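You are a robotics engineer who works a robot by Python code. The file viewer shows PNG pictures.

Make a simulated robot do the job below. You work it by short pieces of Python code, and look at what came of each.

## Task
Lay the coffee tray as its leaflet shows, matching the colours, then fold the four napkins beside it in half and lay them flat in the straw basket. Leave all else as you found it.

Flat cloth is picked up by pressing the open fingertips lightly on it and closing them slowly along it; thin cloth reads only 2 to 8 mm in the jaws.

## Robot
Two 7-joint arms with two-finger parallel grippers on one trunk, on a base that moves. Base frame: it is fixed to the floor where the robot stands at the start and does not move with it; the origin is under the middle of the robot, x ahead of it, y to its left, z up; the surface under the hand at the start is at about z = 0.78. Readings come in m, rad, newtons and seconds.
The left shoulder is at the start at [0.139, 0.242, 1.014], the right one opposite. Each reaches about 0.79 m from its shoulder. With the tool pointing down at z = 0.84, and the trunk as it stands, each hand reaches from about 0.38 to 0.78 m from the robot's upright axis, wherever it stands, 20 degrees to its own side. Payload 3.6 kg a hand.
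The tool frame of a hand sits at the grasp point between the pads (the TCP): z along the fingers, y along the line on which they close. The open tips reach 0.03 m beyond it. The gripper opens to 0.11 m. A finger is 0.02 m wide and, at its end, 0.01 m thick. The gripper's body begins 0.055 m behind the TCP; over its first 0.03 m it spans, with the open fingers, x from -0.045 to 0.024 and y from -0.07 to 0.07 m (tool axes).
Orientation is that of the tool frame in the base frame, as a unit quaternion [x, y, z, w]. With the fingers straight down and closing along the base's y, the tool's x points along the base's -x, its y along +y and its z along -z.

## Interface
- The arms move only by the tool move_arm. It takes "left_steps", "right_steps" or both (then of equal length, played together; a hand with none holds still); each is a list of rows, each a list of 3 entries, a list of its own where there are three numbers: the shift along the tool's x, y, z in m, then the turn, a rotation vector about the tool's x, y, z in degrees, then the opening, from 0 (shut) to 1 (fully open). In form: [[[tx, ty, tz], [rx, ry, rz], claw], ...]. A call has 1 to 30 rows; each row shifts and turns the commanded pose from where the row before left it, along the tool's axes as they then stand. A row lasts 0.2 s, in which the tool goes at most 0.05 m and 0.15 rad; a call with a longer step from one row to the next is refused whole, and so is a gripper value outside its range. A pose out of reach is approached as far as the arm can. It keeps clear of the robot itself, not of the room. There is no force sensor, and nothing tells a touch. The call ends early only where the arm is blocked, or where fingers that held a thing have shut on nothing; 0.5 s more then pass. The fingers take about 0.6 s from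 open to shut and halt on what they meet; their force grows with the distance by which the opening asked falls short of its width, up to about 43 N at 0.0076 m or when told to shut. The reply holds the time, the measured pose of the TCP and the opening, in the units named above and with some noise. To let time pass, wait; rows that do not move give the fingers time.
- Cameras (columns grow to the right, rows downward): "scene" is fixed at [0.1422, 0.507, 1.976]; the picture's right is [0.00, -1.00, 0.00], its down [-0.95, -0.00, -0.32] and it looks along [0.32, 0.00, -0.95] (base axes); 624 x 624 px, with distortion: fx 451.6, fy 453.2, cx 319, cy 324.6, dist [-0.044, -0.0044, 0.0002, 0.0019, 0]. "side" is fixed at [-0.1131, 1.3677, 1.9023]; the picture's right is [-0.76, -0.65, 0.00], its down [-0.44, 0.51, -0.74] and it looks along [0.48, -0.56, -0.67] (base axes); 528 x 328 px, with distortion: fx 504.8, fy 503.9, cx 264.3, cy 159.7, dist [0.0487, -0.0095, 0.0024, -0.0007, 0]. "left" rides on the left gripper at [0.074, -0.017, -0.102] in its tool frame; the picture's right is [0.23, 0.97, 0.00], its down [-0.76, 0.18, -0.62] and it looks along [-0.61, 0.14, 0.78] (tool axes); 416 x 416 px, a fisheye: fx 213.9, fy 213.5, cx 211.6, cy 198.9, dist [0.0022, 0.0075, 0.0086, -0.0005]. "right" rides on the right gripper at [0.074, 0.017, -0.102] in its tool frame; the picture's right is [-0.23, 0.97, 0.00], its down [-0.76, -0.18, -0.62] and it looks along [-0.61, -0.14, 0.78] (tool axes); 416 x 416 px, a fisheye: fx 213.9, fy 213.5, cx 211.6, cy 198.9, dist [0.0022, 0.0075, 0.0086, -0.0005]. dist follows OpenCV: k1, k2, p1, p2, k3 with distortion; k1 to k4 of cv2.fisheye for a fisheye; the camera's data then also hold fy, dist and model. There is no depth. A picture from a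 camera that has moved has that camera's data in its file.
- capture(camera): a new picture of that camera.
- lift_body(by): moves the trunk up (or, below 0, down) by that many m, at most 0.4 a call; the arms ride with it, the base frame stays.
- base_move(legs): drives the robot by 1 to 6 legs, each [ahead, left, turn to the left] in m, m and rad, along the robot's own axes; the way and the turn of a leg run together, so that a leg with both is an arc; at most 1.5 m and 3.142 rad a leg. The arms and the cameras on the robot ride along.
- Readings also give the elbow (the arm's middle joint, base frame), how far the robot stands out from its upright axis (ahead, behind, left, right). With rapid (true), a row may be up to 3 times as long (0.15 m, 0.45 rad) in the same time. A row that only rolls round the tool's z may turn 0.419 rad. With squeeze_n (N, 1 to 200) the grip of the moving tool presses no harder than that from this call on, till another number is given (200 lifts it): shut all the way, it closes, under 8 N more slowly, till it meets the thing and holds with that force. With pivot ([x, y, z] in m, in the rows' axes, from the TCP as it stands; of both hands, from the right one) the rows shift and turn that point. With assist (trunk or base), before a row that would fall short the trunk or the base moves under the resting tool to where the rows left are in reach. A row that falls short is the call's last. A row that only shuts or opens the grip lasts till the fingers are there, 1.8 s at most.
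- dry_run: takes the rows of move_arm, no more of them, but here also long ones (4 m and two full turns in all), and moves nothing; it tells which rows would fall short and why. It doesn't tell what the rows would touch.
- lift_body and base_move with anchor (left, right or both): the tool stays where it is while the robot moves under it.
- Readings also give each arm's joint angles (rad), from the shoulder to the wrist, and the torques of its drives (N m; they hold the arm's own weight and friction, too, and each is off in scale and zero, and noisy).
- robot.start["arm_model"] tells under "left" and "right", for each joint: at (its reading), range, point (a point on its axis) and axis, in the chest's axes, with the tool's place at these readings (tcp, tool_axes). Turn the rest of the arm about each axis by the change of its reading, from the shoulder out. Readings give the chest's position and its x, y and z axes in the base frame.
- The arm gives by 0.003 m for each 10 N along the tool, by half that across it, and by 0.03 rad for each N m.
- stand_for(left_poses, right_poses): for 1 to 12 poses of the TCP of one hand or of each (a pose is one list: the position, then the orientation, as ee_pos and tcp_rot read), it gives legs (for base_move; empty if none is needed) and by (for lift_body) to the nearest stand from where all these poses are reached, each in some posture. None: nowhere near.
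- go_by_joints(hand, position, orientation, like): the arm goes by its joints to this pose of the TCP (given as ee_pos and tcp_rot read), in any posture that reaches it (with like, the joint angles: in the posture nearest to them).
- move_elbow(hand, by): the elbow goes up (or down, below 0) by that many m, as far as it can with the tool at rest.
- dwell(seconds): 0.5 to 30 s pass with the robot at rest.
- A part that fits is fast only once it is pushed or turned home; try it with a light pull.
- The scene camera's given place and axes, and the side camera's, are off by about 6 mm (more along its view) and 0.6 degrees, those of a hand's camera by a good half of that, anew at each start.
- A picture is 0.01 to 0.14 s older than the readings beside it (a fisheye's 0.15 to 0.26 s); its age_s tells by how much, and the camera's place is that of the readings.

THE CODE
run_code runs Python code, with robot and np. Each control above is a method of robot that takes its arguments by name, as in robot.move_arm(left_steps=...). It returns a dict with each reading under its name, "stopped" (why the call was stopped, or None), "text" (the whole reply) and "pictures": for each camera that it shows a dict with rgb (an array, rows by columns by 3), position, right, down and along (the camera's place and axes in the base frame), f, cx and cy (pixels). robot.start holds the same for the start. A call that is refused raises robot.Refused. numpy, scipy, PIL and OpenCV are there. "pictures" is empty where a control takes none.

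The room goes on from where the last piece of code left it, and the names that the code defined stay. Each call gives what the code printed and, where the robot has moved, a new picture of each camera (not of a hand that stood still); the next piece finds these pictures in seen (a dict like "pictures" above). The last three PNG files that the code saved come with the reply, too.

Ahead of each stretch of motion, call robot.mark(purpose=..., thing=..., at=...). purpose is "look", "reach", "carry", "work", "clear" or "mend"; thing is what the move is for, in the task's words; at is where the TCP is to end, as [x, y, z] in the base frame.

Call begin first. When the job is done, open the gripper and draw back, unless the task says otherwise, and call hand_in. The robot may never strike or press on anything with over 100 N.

Request:
begin()

```text
The code runs in /workdir/runs/start0.
t: 0.0
left_ee_pos: [0.3325, 0.3551, 0.9624]
left_tcp_rot: [-0.001, 1.0, -0.002, -0.001]
left_opening: 0.1099
left_joint angles: [0.88, 1.976, -0.11, 2.433, 2.775, -1.937, 1.365]
left_joint torques: [3.17, 8.25, 5.13, -3.71, 0.06, 0.0, 0.02]
left_elbow: [0.1022, 0.5301, 1.1321]
right_ee_pos: [0.3484, 0.0074, 0.9821]
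right_tcp_rot: [-0.002, 1.0, 0.0, 0.004]
right_opening: 0.1099
right_joint angles: [2.375, 0.194, -1.407, 2.056, -1.676, 1.913, -1.862]
right_joint torques: [10.36, 2.73, 6.04, -2.78, 0.09, 0.0, 0.22]
right_elbow: [0.415, -0.2739, 1.1581]
trunk travel left (down, up): [-0.134, 0.629]
robot x, y, heading: [-0.0013, -0.0002, 0.001]
stands out: [0.49, 0.27, 0.61, 0.34]
chest position: [0.1207, 0.0001, 1.0202]
chest axes: [[0.9426, -0.0001, -0.334], [0.0, 1.0, -0.0002], [0.334, 0.0002, 0.9426]]
at 0 s; pictures: scene, right, left, side
```

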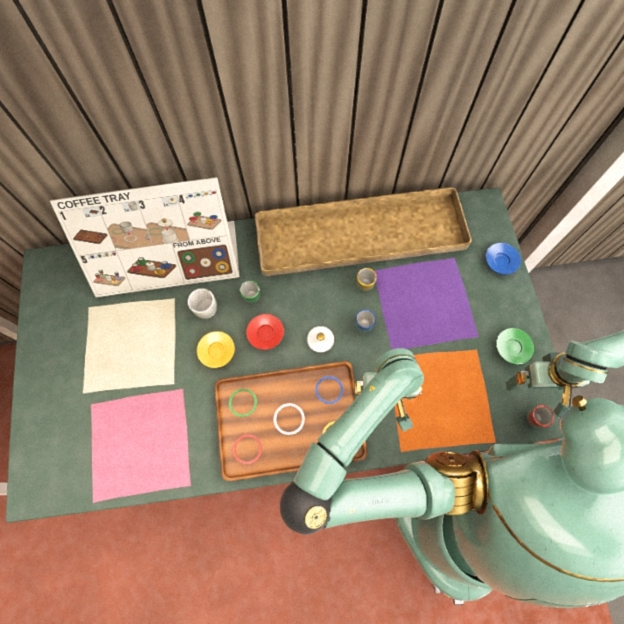

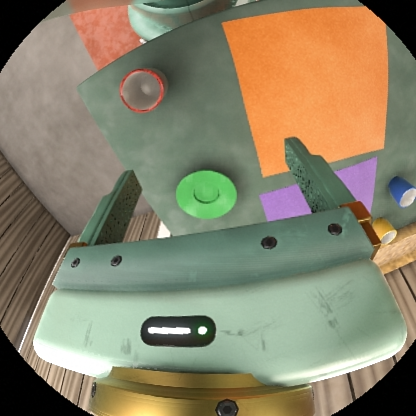

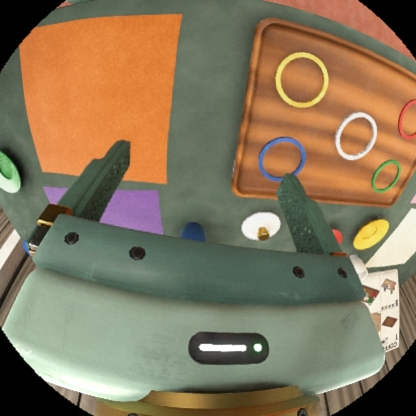

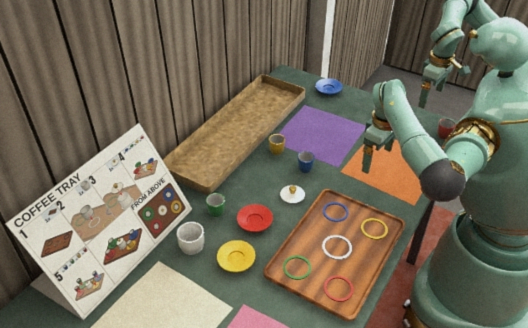

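```python
import cv2
from PIL import Image
print(robot.start.keys())
P=robot.start['pictures']
for k,v in P.items(): print(k,{a:b for a,b in v.items() if a!='rgb'})
def crop(img,x0,y0,x1,y1,s,name):
    c=cv2.resize(img[y0:y1,x0:x1],None,fx=s,fy=s,interpolation=cv2.INTER_CUBIC)
    Image.fromarray(c).save(name)
crop(P['scene']['rgb'],40,170,250,310,6,'a.png')
crop(P['side']['rgb'],0,115,200,325,5,'b.png')
crop(P['scene']['rgb'],170,180,570,500,3,'c.png')
print(robot.start['arm_model'])
```

```text
dict_keys(['stopped', 'text', 't', 'left_ee_pos', 'left_tcp_rot', 'left_opening', 'left_joint angles', 'left_joint torques', 'left_elbow', 'right_ee_pos', 'right_tcp_rot', 'right_opening', 'right_joint angles', 'right_joint torques', 'right_elbow', 'trunk travel left (down, up)', 'robot x, y, heading', 'stands out', 'chest position', 'chest axes', 'pictures', 'arm_model'])
scene {'position': array([0.1422, 0.507 , 1.976 ]), 'right': array([ 0.0021, -1.    ,  0.    ]), 'down': array([-0.947 , -0.002 , -0.3212]), 'along': array([ 3.212e-01,  7.000e-04, -9.470e-01]), 'f': 451.6, 'cx': 319.0, 'cy': 324.6, 'fy': 453.2, 'dist': array([-0.044 , -0.0044,  0.0002,  0.0019,  0.    ]), 'model': 'radial', 'age_s': 0.052}
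right {'position': array([0.2731, 0.0236, 1.0836]), 'right': array([0.2219, 0.9751, 0.0027]), 'down': array([ 0.7568, -0.1739,  0.63  ]), 'along': array([ 0.6148, -0.1377, -0.7766]), 'f': 213.9, 'cx': 211.6, 'cy': 198.9, 'fy': 213.5, 'dist': array([ 0.0022,  0.0075,  0.0086, -0.0005]), 'model': 'fisheye', 'age_s': 0.177}
left {'position': array([0.2594, 0.3378, 1.0631]), 'right': array([-0.2301,  0.9732, -0.0033]), 'down': array([0.7611, 0.182 , 0.6226]), 'along': array([ 0.6065,  0.1407, -0.7825]), 'f': 213.9, 'cx': 211.6, 'cy': 198.9, 'fy': 213.5, 'dist': array([ 0.0022,  0.0075,  0.0086, -0.0005]), 'model': 'fisheye', 'age_s': 0.204}
side {'position': array([-0.1131,  1.3677,  1.9023]), 'right': array([-0.7628, -0.6467,  0.    ]), 'down': array([-0.4352,  0.5134, -0.7396]), 'along': array([ 0.4783, -0.5641, -0.673 ]), 'f': 504.8, 'cx': 264.3, 'cy': 159.7, 'fy': 503.9, 'dist': array([ 0.0487, -0.0095,  0.0024, -0.0007,  0.    ]), 'model': 'radial', 'age_s': 0.054}
{'left': {'at': [0.87982, 1.97519, -0.1103, 2.43299, 2.77455, -1.93679, 1.3645], 'range': [[-1.15192, 2.96706], [-0.40143, 2.56563], [-2.56563, 2.56563], [0.03491, 2.51327], [-2.86234, 2.86234], [-2.86234, 2.86234], [-3.00197, 3.00197]], 'point': [[0.0193, 0.1735, 0.0001], [0.0193, 0.2415, 0.0002], [-0.0091, 0.3276, 0.0236], [-0.0546, 0.5296, 0.0988], [0.0193, 0.4863, 0.1437], [0.155, 0.3551, 0.1959], [0.1734, 0.355, 0.144]], 'axis': [[0.0001, -1.0, -0.0002], [0.6369, -0.0001, 0.771], [0.3034, -0.9193, -0.2507], [0.6343, 0.3912, -0.6668], [-0.6931, 0.6698, -0.2664], [-0.9658, -0.1773, 0.1894], [-0.3335, 0.0026, 0.9427]], 'slides': [False, False, False, False, False, False, False], 'tcp': [0.2184, 0.3546, 0.0167], 'tool_axes': [[-0.9427, -0.0015, -0.3335], [-0.0005, 1.0, -0.003], [0.3335, -0.0026, -0.9427]]},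 'right': {'at': [2.37592, 0.19426, -1.40674, 2.05547, -1.67552, 1.91306, -1.86279], 'range': [[-1.15192, 2.96706], [-0.40143, 2.56563], [-2.56563, 2.56563], [0.03491, 2.51327], [-2.86234, 2.86234], [-2.86234, 2.86234], [-3.00197, 3.00197]], 'point': [[0.0193, -0.1739, 0.0001], [0.0194, -0.2419, 0.0001], [0.083, -0.26, 0.0663], [0.2318, -0.2739, 0.2282], [0.2215, -0.1785, 0.2399], [0.1619, 0.0068, 0.2188], [0.1807, 0.0069, 0.1671]], 'axis': [[0.0001, -1.0, -0.0002], [0.7213, 0.0002, -0.6926], [0.6796, -0.1931, 0.7077], [-0.7334, -0.1605, 0.6606], [-0.3043, 0.9464, -0.108], [-0.6093, 0.2466, -0.7536], [0.3419, 0.0012, -0.9397]], 'slides': [False, False, False, False, False, False, False], 'tcp': [0.2268, 0.0071, 0.0402], 'tool_axes': [[-0.9397, -0.004, -0.3419], [-0.0042, 1.0, -0.0003], [0.3419, 0.0012, -0.9397]]}}
at 0 s; pictures: a.png, b.png, c.png
```

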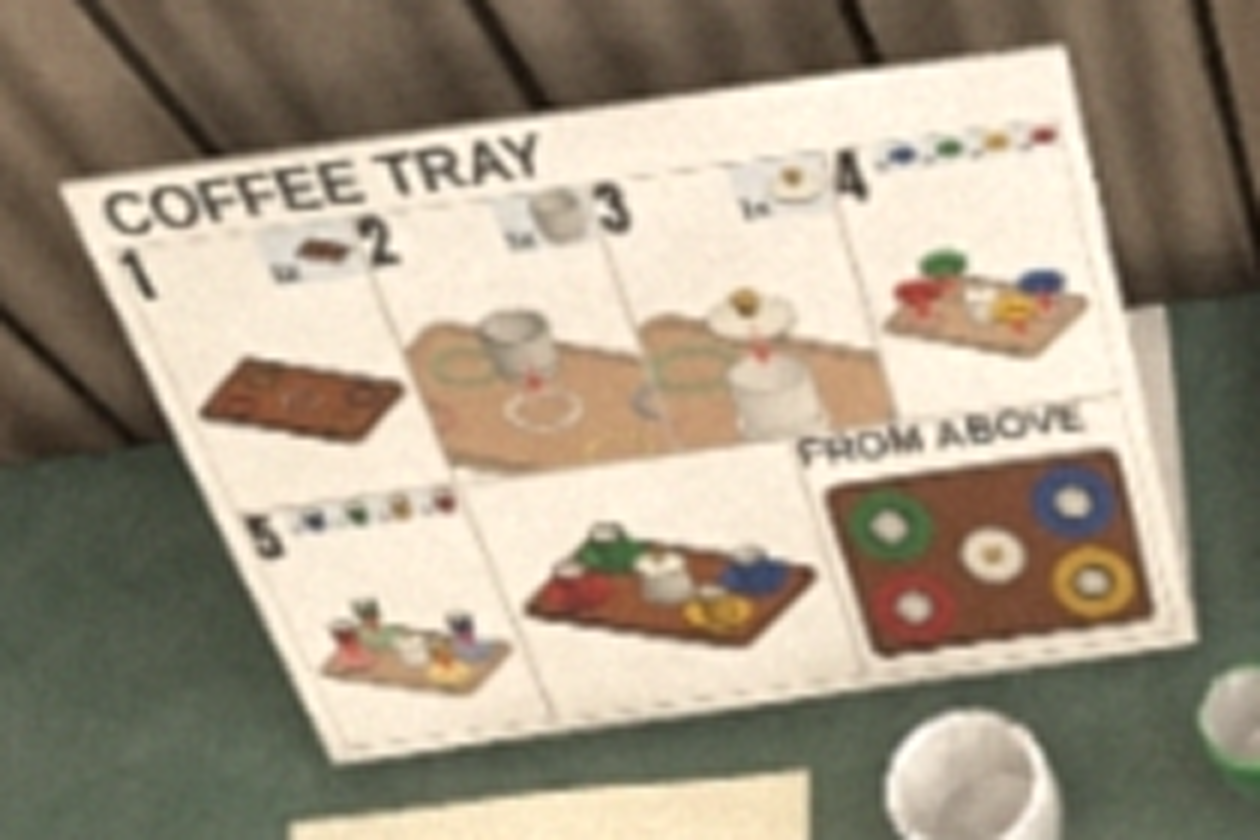

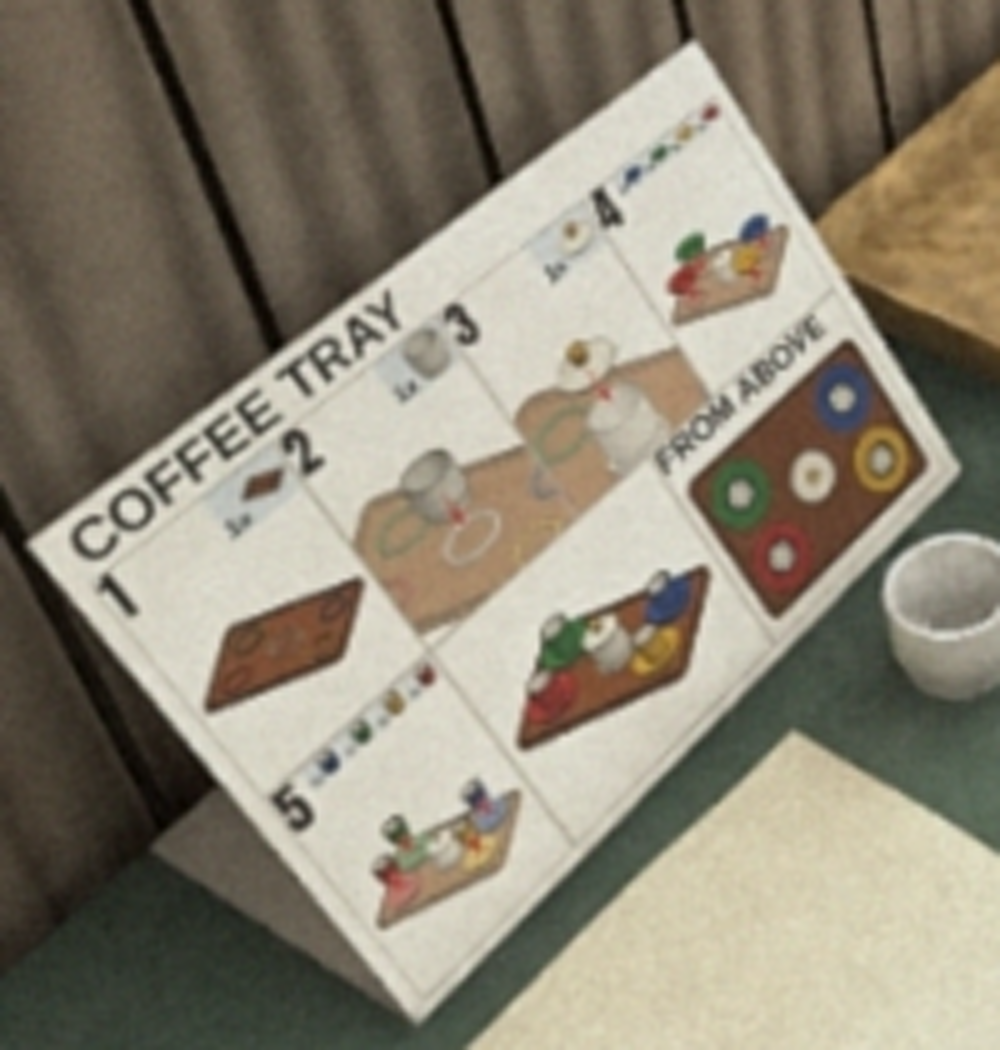

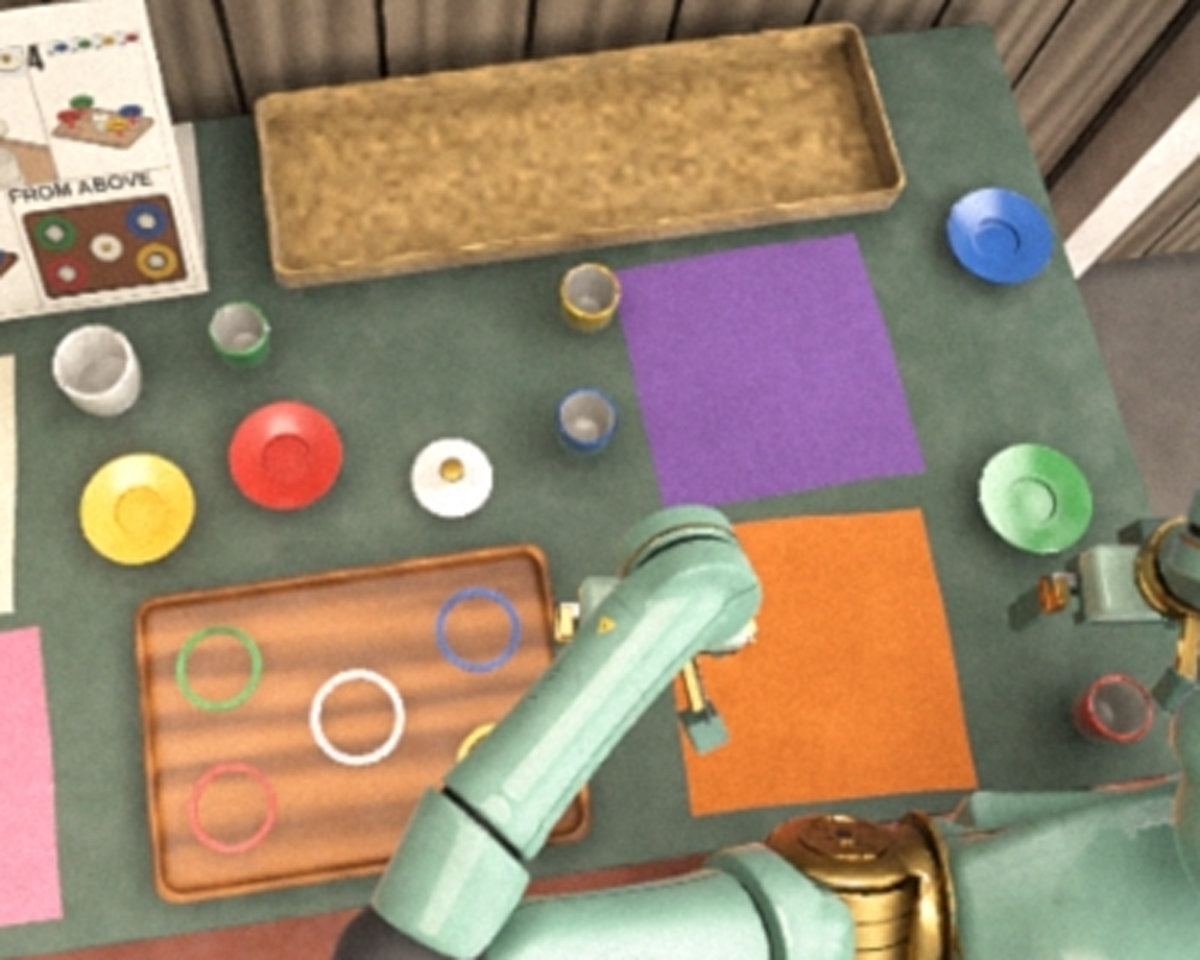

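```python
from scipy.spatial.transform import Rotation as Rot
from scipy.optimize import least_squares
def avgcap(cam,n=8):
    ims=[];p=None
    for i in range(n):
        r=robot.capture(camera=cam); p=r['pictures'][cam]; ims.append(p['rgb'].astype(np.float32))
    p=dict(p); p['rgb']=np.clip(np.mean(ims,0),0,255).astype(np.uint8); return p
def camR(c): 
    R=np.array([c['right'],c['down'],c['along']]).T
    u,s,vt=np.linalg.svd(R); return u@vt
def Kof(c): return np.array([[c['f'],0,c['cx']],[0,c['fy'],c['cy']],[0,0,1.]])
def ray(c,uv):
    uv=np.array(uv,float).reshape(-1,1,2)
    if c['model']=='fisheye':
        x=(uv[:,0,0]-c['cx'])/c['f']; y=(uv[:,0,1]-c['cy'])/c['fy']
        td=np.hypot(x,y); th=td.copy(); k=c['dist']
        for i in range(20):
            th=td/(1+k[0]*th**2+k[1]*th**4+k[2]*th**6+k[3]*th**8)
        s=np.sin(th)/np.maximum(td,1e-9)
        d=np.c_[x*s,y*s,np.cos(th)]
    else:
        n=cv2.undistortPoints(uv,Kof(c),np.array(c['dist'],float)).reshape(-1,2)
        d=np.c_[n,np.ones(len(n))]
    d=d@camR(c).T
    return d/np.linalg.norm(d,axis=1,keepdims=True)
def proj(c,X):
    X=np.array(X,float).reshape(-1,3); q=(X-c['position'])@camR(c)
    k=c['dist']
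    if c['model']=='fisheye':
        r=np.hypot(q[:,0],q[:,1]); th=np.arctan2(r,q[:,2])
        td=th*(1+k[0]*th**2+k[1]*th**4+k[2]*th**6+k[3]*th**8)
        s=td/np.maximum(r,1e-9)
        return np.c_[c['cx']+c['f']*q[:,0]*s,c['cy']+c['fy']*q[:,1]*s]
    x=q[:,0]/q[:,2]; y=q[:,1]/q[:,2]; r2=x*x+y*y
    g=1+k[0]*r2+k[1]*r2**2+k[4]*r2**3
    xd=x*g+2*k[2]*x*y+k[3]*(r2+2*x*x); yd=y*g+k[2]*(r2+2*y*y)+2*k[3]*x*y
    return np.c_[c['cx']+c['f']*xd,c['cy']+c['fy']*yd]
def onz(c,uv,z):
    d=ray(c,uv); t=(z-c['position'][2])/d[:,2]
    return c['position']+d*t[:,None]
def tri(obs):
    A=np.zeros((3,3));b=np.zeros(3)
    for c,uv in obs:
        d=ray(c,uv)[0]; M=np.eye(3)-np.outer(d,d); A+=M; b+=M@c['position']
    X=np.linalg.solve(A,b)
    return X,[np.round(proj(c,X)[0]-uv,1) for c,uv in obs]
def ortho(c,x0,x1,y0,y1,z,res=0.001):
    xs=np.arange(x1,x0,-res); ys=np.arange(y1,y0,-res)
    X,Y=np.meshgrid(xs,ys,indexing='ij')
    uv=proj(c,np.c_[X.ravel(),Y.ravel(),np.full(X.size,z)]).reshape(X.shape+(2,)).astype(np.float32)
    return cv2.remap(c['rgb'],uv[...,0],uv[...,1],cv2.INTER_CUBIC)
def grid(im,x0,x1,y0,y1,res,step=0.05):
    im=im.copy()
    for x in np.arange(np.ceil(x0/step)*step,x1,step):
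        r=int(round((x1-x)/res)); 
        ov=im.copy(); cv2.line(ov,(0,r),(im.shape[1],r),(255,255,255),1); im=cv2.addWeighted(ov,.35,im,.65,0)
        cv2.putText(im,'%.2f'%x,(0,r-2),0,.4,(0,255,255),1)
    for y in np.arange(np.ceil(y0/step)*step,y1,step):
        r=int(round((y1-y)/res)); 
        ov=im.copy(); cv2.line(ov,(r,0),(r,im.shape[0]),(255,255,255),1); im=cv2.addWeighted(ov,.35,im,.65,0)
        cv2.putText(im,'%.2f'%y,(r+1,12),0,.4,(0,255,255),1)
    return im
def save(im,n): Image.fromarray(im).save(n)
np.set_printoptions(precision=4,suppress=True,linewidth=150)
S0=avgcap('scene',12); D0=avgcap('side',12); L0=avgcap('left',8); R0=avgcap('right',8)
save(grid(ortho(S0,0.0,0.95,-0.2,1.4,0.78,0.001),0.0,0.95,-0.2,1.4,0.001,0.1),'a.png')
crop(D0['rgb'],140,60,470,328,4,'b.png')
crop(S0['rgb'],70,230,250,300,8,'c.png')
r=robot.capture(camera='scene'); print(r['t'])
```

```text
Traceback (most recent call last):
  File "code2", line 70, in <module>
    r=robot.capture(camera='scene'); print(r['t'])
                                           ~^^^^^
KeyError: 't'
at 0 s; pictures: a.png, b.png, c.png
```

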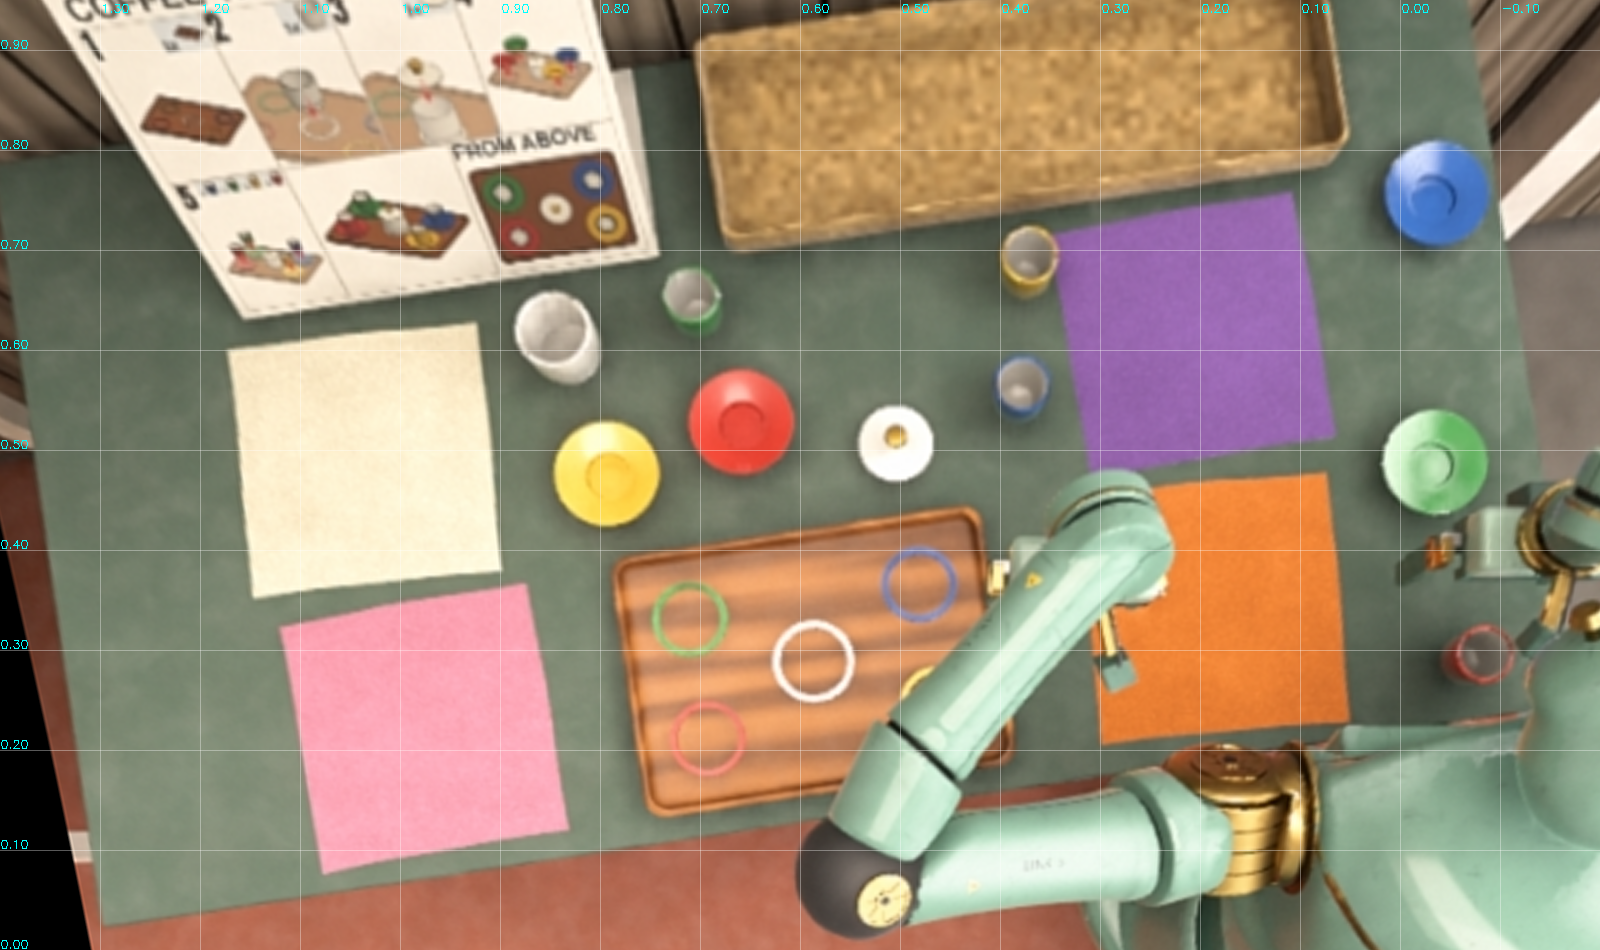

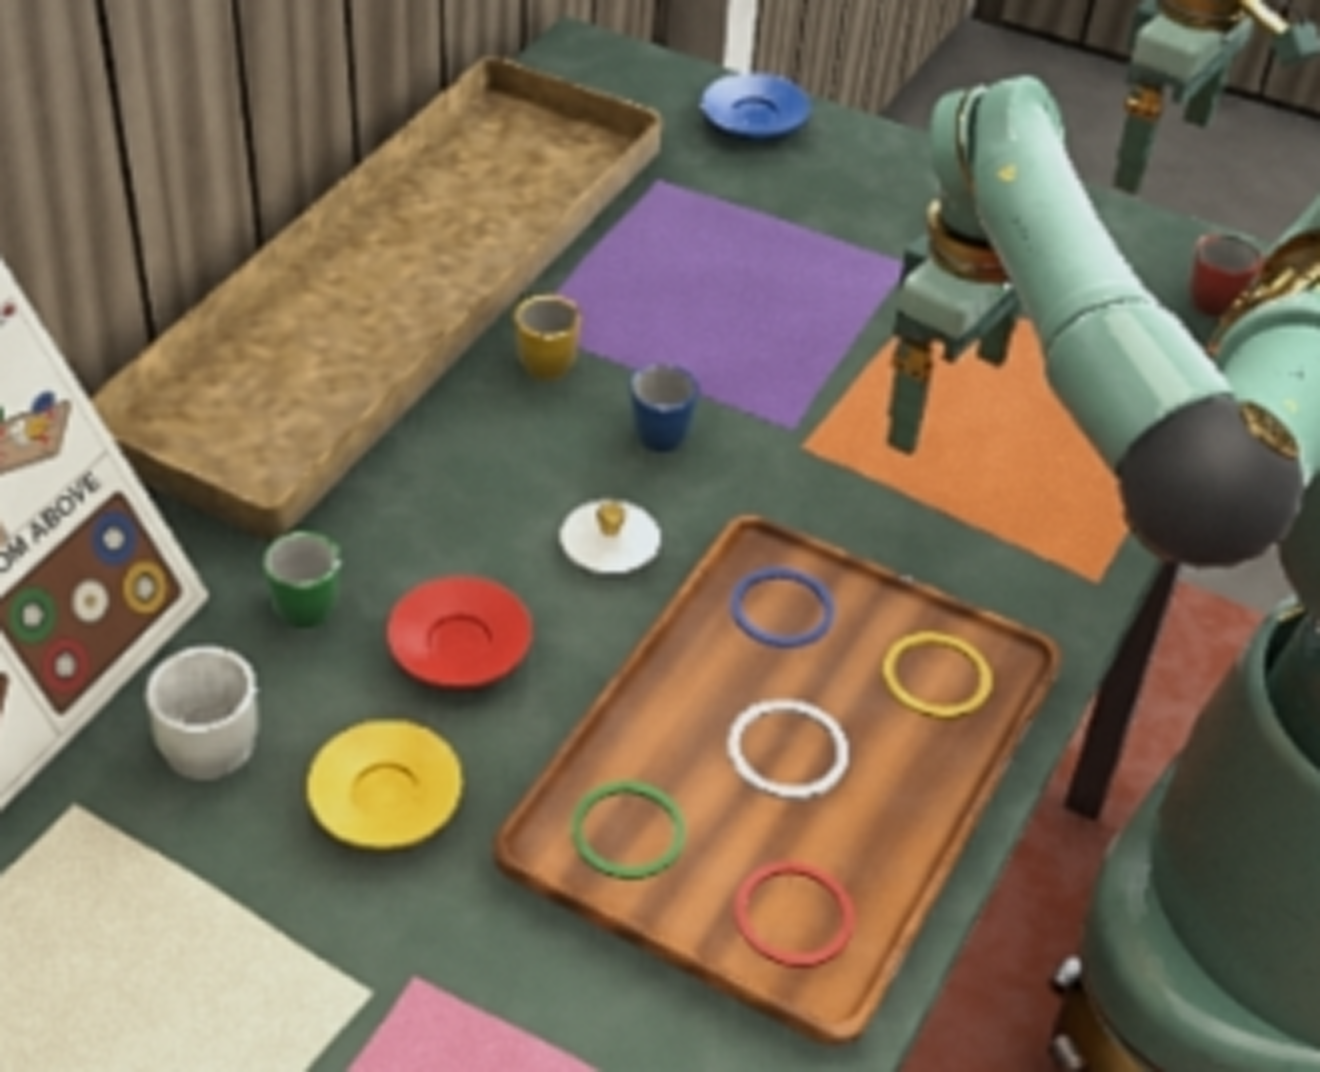

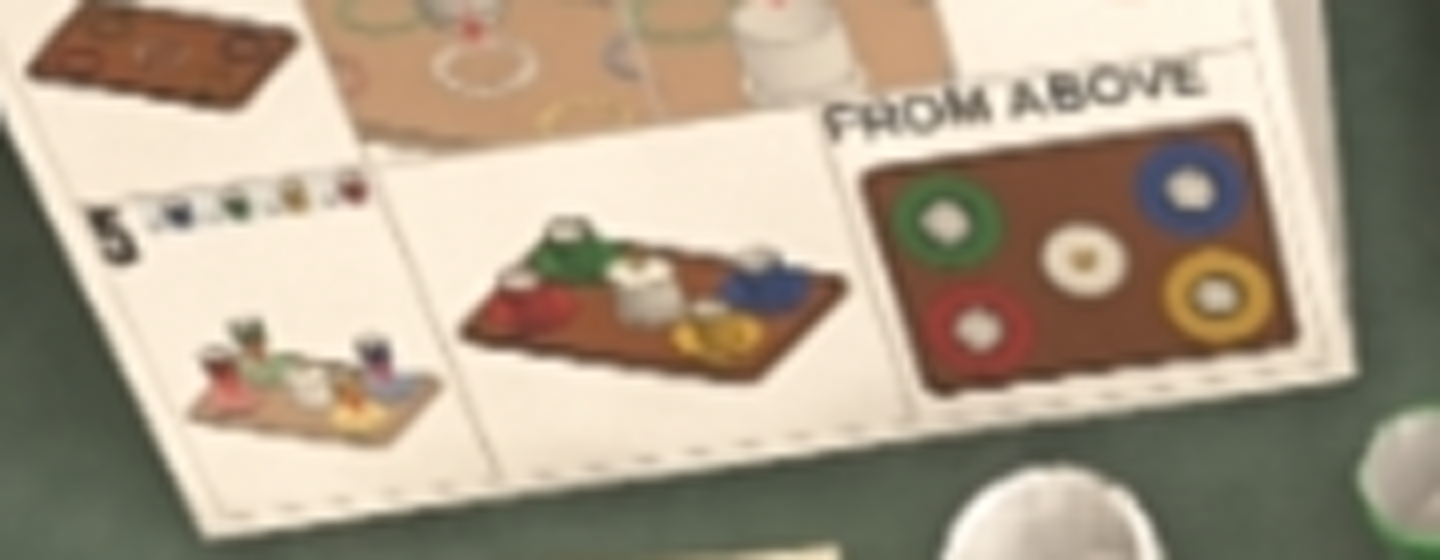

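```python
ims=[]
for c in (D0,L0,R0):
    ims.append(grid(ortho(c,0.1,0.95,-0.2,1.0,0.78,0.001),0.1,0.95,-0.2,1.0,0.001,0.1))
save(ims[0],'a.png');save(ims[1],'b.png');save(ims[2],'c.png')
print(robot.capture(camera='scene').keys())
print([m for m in dir(robot) if not m.startswith('_')])
```

```text
dict_keys(['stopped', 'text', 'taken', 'pictures'])
['Refused', 'start']
at 0 s; pictures: a.png, b.png, c.png
```

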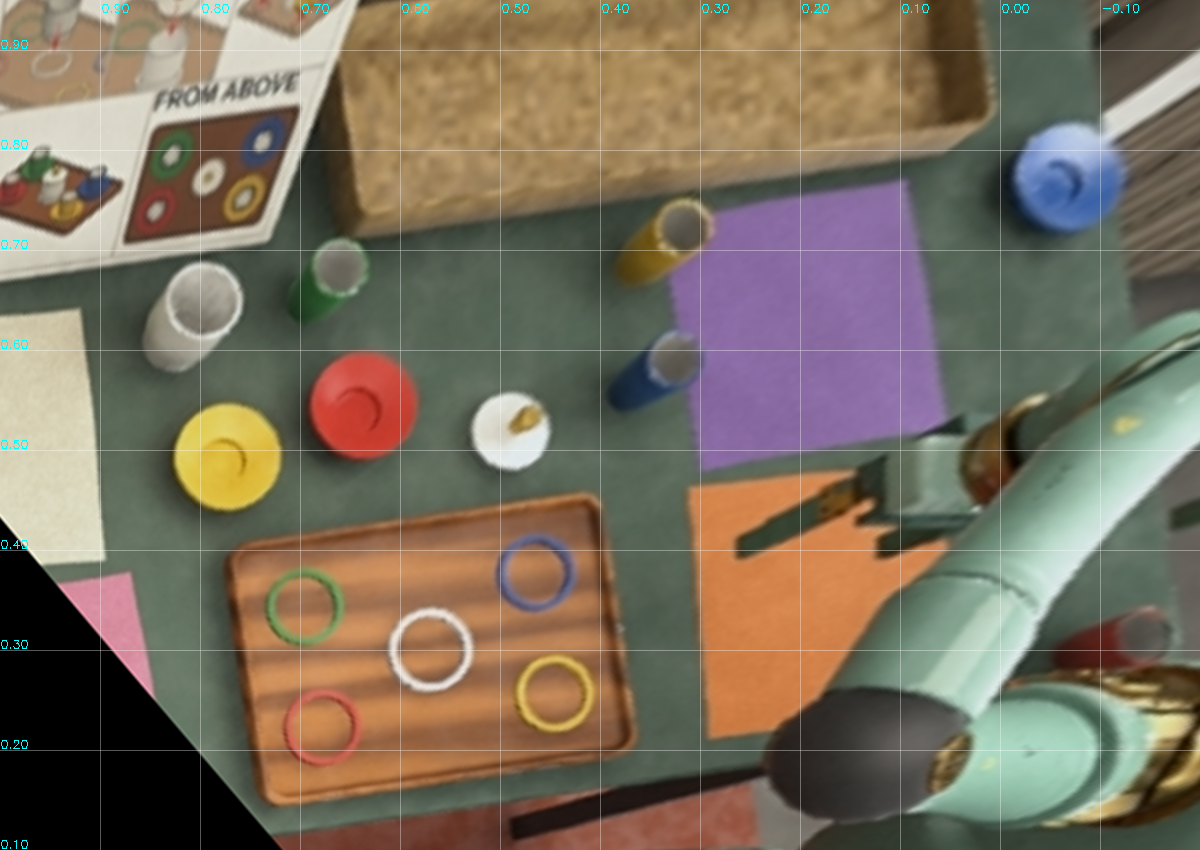

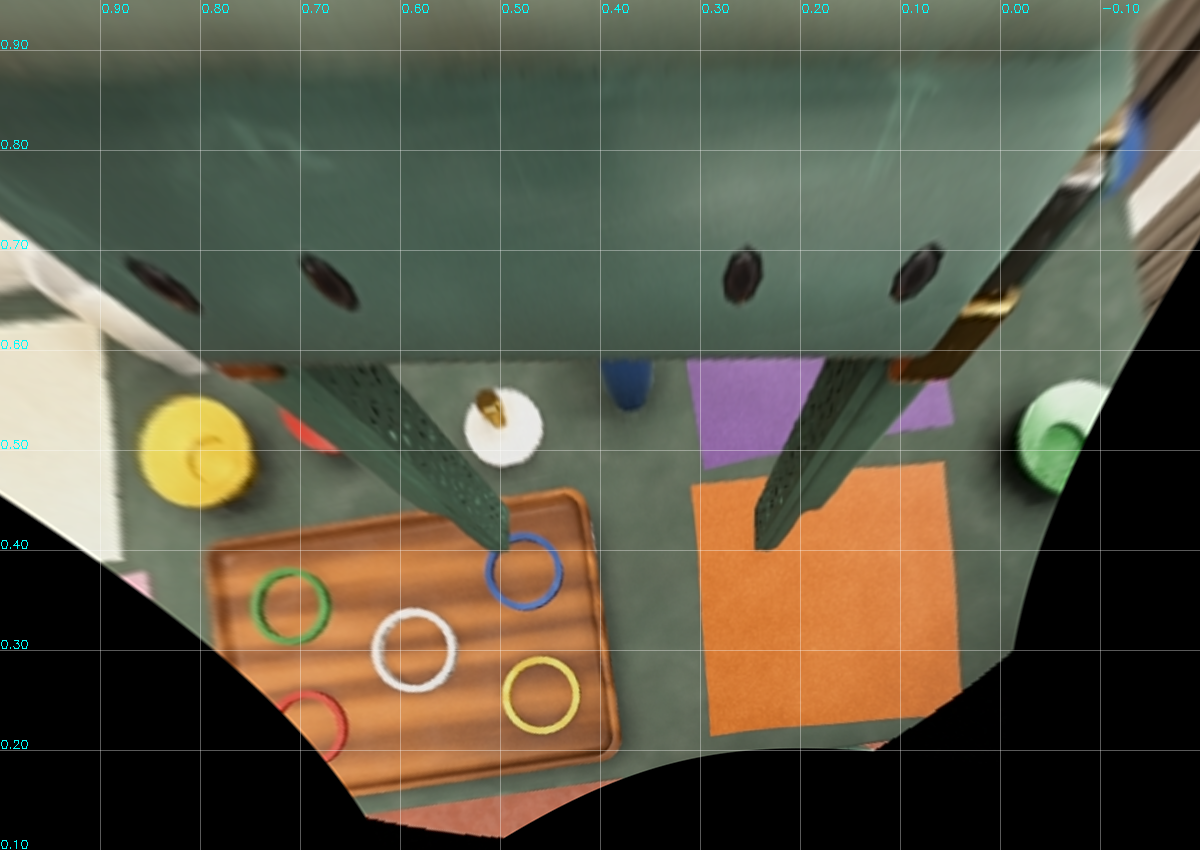

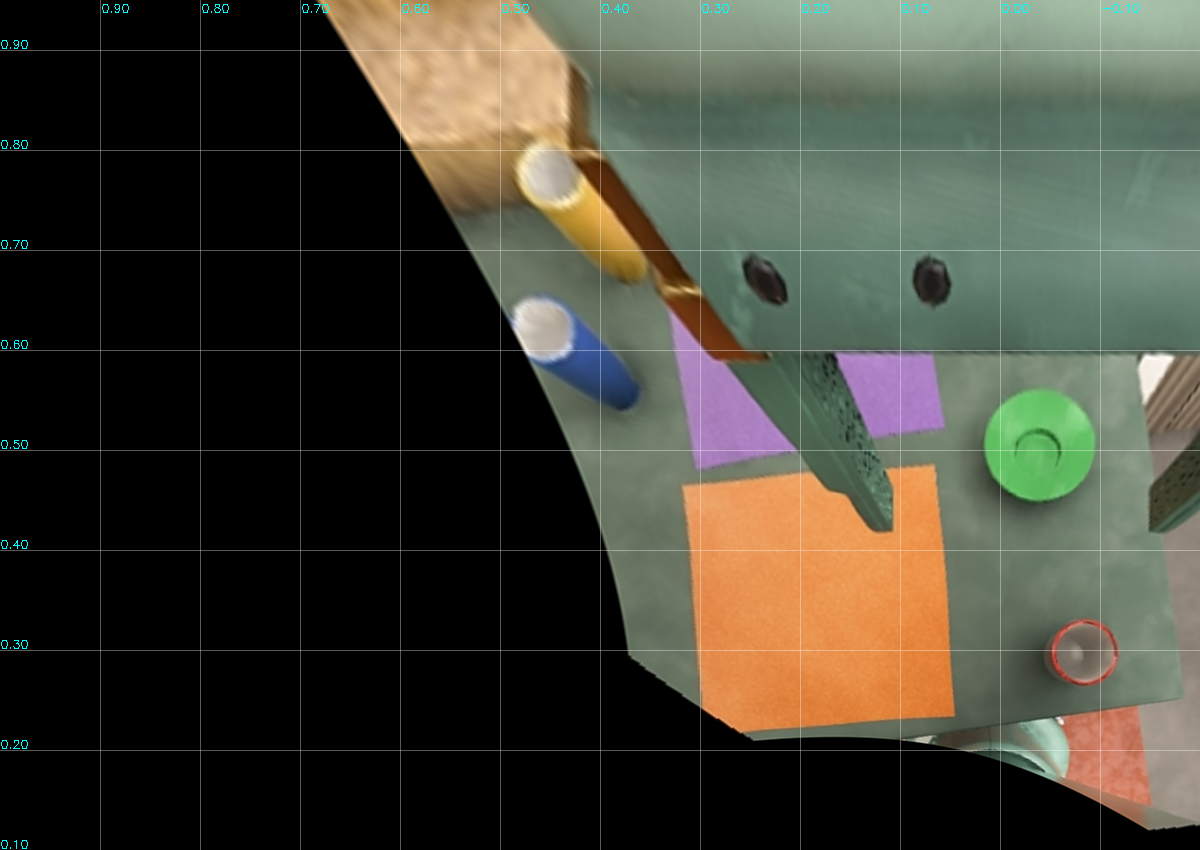

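```python
from scipy.ndimage import map_coordinates, gaussian_filter1d
def samp(c,X):
    uv=proj(c,X); im=c['rgb'].astype(float)
    return np.stack([map_coordinates(im[...,k],[uv[:,1],uv[:,0]],order=1,mode='nearest') for k in range(3)],-1)
def edge_off(c,p,n,w=0.007,z=0.78,st=0.00025,sig=4):
    s=np.arange(-w,w+1e-9,st)
    col=samp(c,np.c_[p[0]+s*n[0],p[1]+s*n[1],np.full(len(s),z)])
    g=np.linalg.norm(gaussian_filter1d(col,sig,axis=0,order=1,mode='nearest'),axis=1)
    i=np.argmax(g); m=(g>0.7*g[i])&(np.abs(s-s[i])<0.004)
    return (s[m]*g[m]).sum()/g[m].sum(), g[i]
def corner(c,p,d1,d2,z=0.78,L=0.035):
    p=np.array(p,float); ds=[np.array(d1,float),np.array(d2,float)]
    for it in range(3):
        ls=[]
        for j,d in enumerate(ds):
            d=d/np.linalg.norm(d); n=np.array([-d[1],d[0]]); ts=np.linspace(0.009,L,14)
            o=np.array([edge_off(c,p+t*d,n,z=z)[0] for t in ts]); a,b=np.polyfit(ts,o,1)
            ls.append((p+b*n,d+a*n)); ds[j]=d+a*n
        t=np.linalg.solve(np.c_[ls[0][1],-ls[1][1]],ls[1][0]-ls[0][0]); p=ls[0][0]+t[0]*ls[0][1]
    return p
def ringfit(c,p,r,z=0.78,mask=None):
    p=np.array(p,float)
    for it in range(3):
        pts=[]
        for a in np.linspace(0,2*np.pi,48,endpoint=False):
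            n=np.array([np.cos(a),np.sin(a)]); s=np.arange(r-0.010,r+0.010,0.00025)
            col=samp(c,np.c_[p[0]+s*n[0],p[1]+s*n[1],np.full(len(s),z)])
            ch=col/col.sum(1,keepdims=True); bg=(ch[:6].mean(0)+ch[-6:].mean(0))/2
            g=np.linalg.norm(ch-bg,axis=1); m=g>0.5*g.max()
            pts.append(p+n*(s[m]*g[m]).sum()/g[m].sum())
        pts=np.array(pts)
        f=least_squares(lambda q:np.linalg.norm(pts-q[:2],axis=1)-q[2],[*p,r],loss='cauchy',f_scale=0.0005)
        p=f.x[:2]; r=f.x[2]
    return p,r
U=np.array([0.99,0.135]);V=np.array([-0.135,0.99])
cd={'FR':(-U,V),'NR':(U,V),'FL':(-U,-V),'NL':(U,-V)}
def o2w(px,y1): return (0.95-px[1]*0.001,y1-px[0]*0.001)
init={'S':(S0,1.4,{'oFR':(1326,473),'oNR':(1349,721),'oNL':(1102,744),'uFR':(1291,193),'uNR':(1335,436),'cFR':(477,323),'cNR':(501,570),'cFL':(228,351),'cNL':(253,598),'pFR':(526,584),'pNR':(569,828),'pFL':(280,627),'pNL':(323,873),
   'white':(813,661),'green':(690,619),'red':(708,738),'blue':(919,584)}),
 'D':(D0,1.0,{'oFL':(689,488),'oNL':(709,738),'uFR':(906,181),'uNL':(702,469),'cFR':(80,309),'cNR':(105,559),'pFR':(131,574),'white':(431,649),'green':(305,606),'red':(323,727),'blue':(536,573),'yellow':(555,693)}),
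 'L':(L0,1.0,{'oFL':(692,486),'oNL':(711,736),'oFR':(944,462),'uNL':(705,469),'uNR':(953,424),'white':(414,649),'green':(290,606),'blue':(524,571),'yellow':(541,695)}),
 'R':(R0,1.0,{'oFL':(683,486),'oFR':(935,464),'oNR':(955,715),'uNL':(696,469),'uNR':(945,427)})}
OBS=[]
for k,(c,y1,d) in init.items():
    for n,px in d.items():
        p=o2w(px,y1)
        if n[1:] in cd: q=corner(c,p,*cd[n[1:]]); r=0
        else: q,r=ringfit(c,p,0.038 if n=='white' else 0.035)
        print(k,n,q,np.round((q-p)*1000,1),round(r,4))
        OBS.append((k,n,proj(c,[*q,0.78])[0]))
def adj(c,d):
    c=dict(c); R=Rot.from_rotvec(d[3:]).as_matrix()@camR(c)
    c['position']=c['position']+d[:3]; c['right'],c['down'],c['along']=R.T; return c
names=sorted({o[1] for o in OBS}); cams={k:v[0] for k,v in init.items()}; ck=list(cams)
sig={'S':(0.005,0.007),'D':(0.005,0.007),'L':(0.003,0.007),'R':(0.003,0.007)}
def res(x):
    r=[]; cc={}
    for i,k in enumerate(ck):
        d=x[6*i:6*i+6]; cc[k]=adj(cams[k],d); r+=list(d[:3]/sig[k][0])+list(d[3:]/sig[k][1])
    zt,zr=x[24:26]; r.append((zt-0.78)/0.01)
    for k,n,uv in OBS:
        j=26+2*names.index(n); z=zt+0.001 if n[1:] in cd else zr
        r+=list((proj(cc[k],[x[j],x[j+1],z])[0]-uv)/0.3)
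    return np.array(r)
x0=np.r_[np.zeros(24),0.78,0.786,np.concatenate([[onz(cams[k],uv,0.78)[0,:2] for k,m,uv in OBS if m==n][0] for n in names])]
f=least_squares(res,x0,loss='soft_l1'); x=f.x
print(x[:24].reshape(4,6),x[24:26], np.sqrt(np.mean(f.fun[25:]**2))*.3)
cov=np.linalg.inv(f.jac.T@f.jac); print(np.sqrt(np.diag(cov))[24:30])
PT={n:x[26+2*i:28+2*i] for i,n in enumerate(names)}; print(PT)
CAL={k:x[6*i:6*i+6] for i,k in enumerate(ck)}
```

```text
S oFR [0.4781 0.0737] [ 1.1 -0.3] 0
S oNR [0.228  0.0503] [-1.  -0.7] 0
S oNL [0.2059 0.2994] [-0.1  1.4] 0
S uFR [0.7586 0.1087] [ 1.6 -0.3] 0
S uNR [0.5125 0.0639] [-1.5 -1.1] 0
S cFR [0.6277 0.9236] [0.7 0.6] 0
S cNR [0.3791 0.8991] [-0.9  0.1] 0
S cFL [0.6006 1.1732] [1.6 1.2] 0
S cNL [0.3518 1.1473] [-0.2  0.3] 0
S pFR [0.3674 0.8744] [1.4 0.4] 0
S pNR [0.1209 0.8318] [-1.1  0.8] 0
S pFL [0.3229 1.1207] [-0.1  0.7] 0
S pNL [0.0763 1.0777] [-0.7  0.7] 0
S white [0.2891 0.5868] [ 0.1 -0.2] 0.0371
S green [0.3311 0.7105] [0.1 0.5] 0.0339
S red [0.2116 0.6922] [-0.4  0.2] 0.0339
S blue [0.3662 0.4812] [0.2 0.2] 0.0339
D oFL [0.4632 0.3129] [1.2 1.9] 0
D oNL [0.2119 0.292 ] [-0.1  1. ] 0
D uFR [0.7704 0.0956] [1.4 1.6] 0
D uNL [0.4792 0.2986] [-1.8  0.6] 0
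D cFR [0.6419 0.92  ] [0.9 0. ] 0
D cNR [0.3895 0.8947] [-1.5 -0.3] 0
D pFR [0.3786 0.87  ] [2.6 1. ] 0
D white [0.3006 0.5699] [-0.4  0.9] 0.0374
D green [0.3435 0.6955] [-0.5  0.5] 0.0342
D red [0.2219 0.6795] [-1.1  2.5] 0.0341
D blue [0.3776 0.4642] [0.6 0.2] 0.0341
D yellow [0.2562 0.4471] [-0.8  2.1] 0.034
L oFL [0.4655 0.3099] [1.5 1.9] 0
L oNL [0.214 0.29 ] [0. 1.] 0
L oFR [0.489  0.0569] [1.  0.9] 0
L uNL [0.4802 0.2967] [-0.8  1.7] 0
L uNR [0.5255 0.0459] [-0.5 -1.1] 0
L white [0.2999 0.5856] [-1.1 -0.4] 0.0379
L green [0.3436 0.7094] [-0.4 -0.6] 0.0344
L blue [0.379  0.4765] [-0.   0.5] 0.035
L yellow [0.2552 0.4589] [ 0.2 -0.1] 0.035
R oFL [0.4649 0.3176] [0.9 0.6] 0
R oFR [0.4856 0.0653] [-0.4  0.3] 0
R oNR [0.234  0.0454] [-1.   0.4] 0
R uNL [0.48   0.3049] [-1.   0.9] 0
R uNR [0.5232 0.0558] [0.2 0.8] 0
[[-0.0014 -0.0018  0.005  -0.0018 -0.0079 -0.0045]
 [ 0.002  -0.0003 -0.0038 -0.0007  0.0002  0.0005]
 [-0.0011  0.0012  0.0004  0.0112  0.0002  0.0031]
 [ 0.0009 -0.0004 -0.0005 -0.0026  0.0008  0.0018]] [0.7795 0.7923] 0.11726802820694213
[0.0027 0.0027 0.0027 0.0022 0.0045 0.0042]
{'blue': array([0.373 , 0.4761]), 'cFL': array([0.6144, 1.171 ]), 'cFR': array([0.641 , 0.9206]), 'cNL': array([0.3637, 1.1451]), 'cNR': array([0.3899, 0.8957]), 'green': array([0.3391, 0.7042]), 'oFL': array([0.464, 0.315]), 'oFR': array([0.4859, 0.0649]), 'oNL': array([0.2131, 0.2943]), 'oNR': array([0.2347, 0.044 ]), 'pFL': array([0.3345, 1.1185]), 'pFR': array([0.3785, 0.8711]), 'pNL': array([0.0867, 1.0754]), 'pNR': array([0.1303, 0.829 ]), 'red': array([0.2198, 0.6873]), 'uFR': array([0.7702, 0.0986]), 'uNL': array([0.4788, 0.3019]), 'uNR': array([0.5221, 0.0548]), 'white': array([0.2967, 0.5816]), 'yellow': array([0.2537, 0.4587])}
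at 0 s; pictures: none, as the robot has not moved
```

```python
Sc=adj(S0,CAL['S']);Dc=adj(D0,CAL['D']);Lc=adj(L0,CAL['L']);Rc=adj(R0,CAL['R'])
def circ(q,n=60):
    a=np.linspace(0,2*np.pi,n,endpoint=False); return np.c_[q[0]+q[3]*np.cos(a),q[1]+q[3]*np.sin(a),np.full(n,q[2])]
def edgepts(c,q,w=2.5,n=60,sel=None):
    uv=proj(c,circ(q,n)); t=np.roll(uv,-1,0)-np.roll(uv,1,0); nn=np.c_[t[:,1],-t[:,0]]; nn/=np.linalg.norm(nn,axis=1,keepdims=True)
    s=np.arange(-w,w+.01,.1); im=c['rgb'].astype(float); out=[]
    for i in range(n):
        if sel is not None and not sel[i]: continue
        p=uv[i]+s[:,None]*nn[i]
        col=np.stack([map_coordinates(im[...,k],[p[:,1],p[:,0]],order=1,mode='nearest') for k in range(3)],-1)
        g=np.linalg.norm(gaussian_filter1d(col,4,axis=0,order=1,mode='nearest'),axis=1); j=np.argmax(g)
        m=(g>0.7*g[j])&(abs(s-s[j])<1.5)
        out.append(uv[i]+nn[i]*(s[m]*g[m]).sum()/g[m].sum())
    return np.array(out)
def fitcirc(cs,q,w=2.5,fix=None,its=3):
    q=np.array(q,float)
    for it in range(its):
        E=[(c,ray(c,edgepts(c,q,w))) for c in cs]
        def rs(p):
            r=[]
            for c,d in E:
                X=c['position']+d*((p[2]-c['position'][2])/d[:,2])[:,None]
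                r+=list(np.linalg.norm(X[:,:2]-p[:2],axis=1)-p[3])
            if fix:
                for i,v in fix.items(): r.append((p[i]-v)*30)
            return np.array(r)
        f=least_squares(rs,q,loss='cauchy',f_scale=0.0007); q=f.x
    return q,np.median(abs(f.fun))
def show(c,qs,ctr,half,s=8,extra=None):
    u=proj(c,ctr)[0]; x0,y0=int(u[0]-half),int(u[1]-half)
    M=np.array([[s,0,-s*x0],[0,s,-s*y0]],float); im=cv2.warpAffine(c['rgb'],M,(2*half*s,2*half*s),flags=cv2.INTER_CUBIC)
    for q in qs:
        for p in proj(c,circ(q,40)): cv2.circle(im,(int(round((p[0]-x0)*s)),int(round((p[1]-y0)*s))),1,(255,0,255),-1)
    if extra is not None:
        for p in proj(c,extra): cv2.circle(im,(int(round((p[0]-x0)*s)),int(round((p[1]-y0)*s))),2,(0,255,255),-1)
    return im
def s_px(px): return proj(S0,[*o2w(px,1.4),0.78])[0]
def d_px(px): return proj(D0,[*o2w(px,1.0),0.78])[0]
g={'ys':((607,473),(228,457),.051),'rs':((741,421),(364,405),.051),'bs':((1437,192),(1070,178),.051),'lid':((896,443),(511,431),.037),
'bowl':((553,328),(204,300),.036),'gc':((691,295),(340,267),.026),'yc':((1030,254),(684,226),.026),'bc':((1022,382),(676,359),.026)}
Q={}
for n,(a,b,r) in g.items():
    X,e=tri([(Sc,s_px(a)),(Dc,d_px(b))]); cs=[Sc,Dc]
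    if n in('ys','lid'): cs.append(Lc)
    q,m=fitcirc(cs,[*X,r],w=2); Q[n]=q; print(n,X,e,q,round(m,4))
X,e=tri([(Sc,s_px((1435,461))),(Rc,proj(R0,[*o2w((1040,445),1.0),.78])[0])]); Q['gs'],m=fitcirc([Sc,Rc],[*X,.051]); print('gs',X,e,Q['gs'],m)
X,e=tri([(Sc,s_px((1484,654))),(Rc,proj(R0,[*o2w((1085,653),1.0),.78])[0]),(Dc,d_px((1146,636)))]); Q['rc'],m=fitcirc([Sc,Rc,Dc],[*X,.026]); print('rc',X,e,Q['rc'],m)
rows=[np.hstack([show(c,[Q[n]],Q[n][:3],26,6) for n in ns]) for ns in (['ys','rs','bs','lid','bowl'],['gc','yc','bc','rc','gs']) for c in (Sc,Dc)]
save(np.vstack(rows),'a.png')
save(np.vstack([np.hstack([show(Rc,[Q[n]],Q[n][:3],40,6) for n in ('gs','rc','bc')]),np.hstack([show(Lc,[Q[n]],Q[n][:3],40,6) for n in ('ys','lid','gs')])]),'b.png')
```

```text
ys [0.4821 0.7842 0.8009] [array([0. , 0.1]), array([-0.1, -0. ])] [0.4823 0.7849 0.8013 0.0517] 0.0003
rs [0.5329 0.6515 0.8015] [array([0. , 0.1]), array([-0.1, -0.1])] [0.5326 0.6518 0.8013 0.0516] 0.0002
bs [ 0.7563 -0.0388  0.802 ] [array([0.1, 0.4]), array([-0.3, -0.2])] [ 0.7576 -0.0391  0.8009  0.0517] 0.0004
lid [0.5142 0.4983 0.7895] [array([0. , 0.1]), array([-0.1, -0. ])] [0.5147 0.4985 0.789  0.0377] 0.0003
bowl [0.6107 0.8267 0.838 ] [array([0. , 0.1]), array([-0.1, -0.1])] [0.6097 0.8271 0.8382 0.0368] 0.0004
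gc [0.6444 0.6953 0.8337] [array([-0. , -0.1]), array([0., 0.])] [0.6447 0.695  0.833  0.0271] 0.0007
yc [0.6831 0.3689 0.8339] [array([-0.1, -0.2]), array([0.1, 0.1])] [0.6821 0.369  0.8333 0.028 ] 0.0004
bc [0.5579 0.377  0.8345] [array([0.1, 0.3]), array([-0.2, -0.1])] [0.5577 0.3769 0.8334 0.025 ] 0.0008
gs [ 0.4922 -0.037   0.797 ] [array([ 0.1, -0. ]), array([ 0.1, -0.1])] [ 0.4911 -0.0359  0.7989  0.0517] 0.00019997474633567935
rc [ 0.2937 -0.0645  0.8379] [array([0.4, 0.3]), array([0.7, 0.2]), array([-0.2,  0. ])] [ 0.2941 -0.0658  0.8352  0.027 ] 0.0010971270096664845
at 0 s; pictures: a.png, b.png
```

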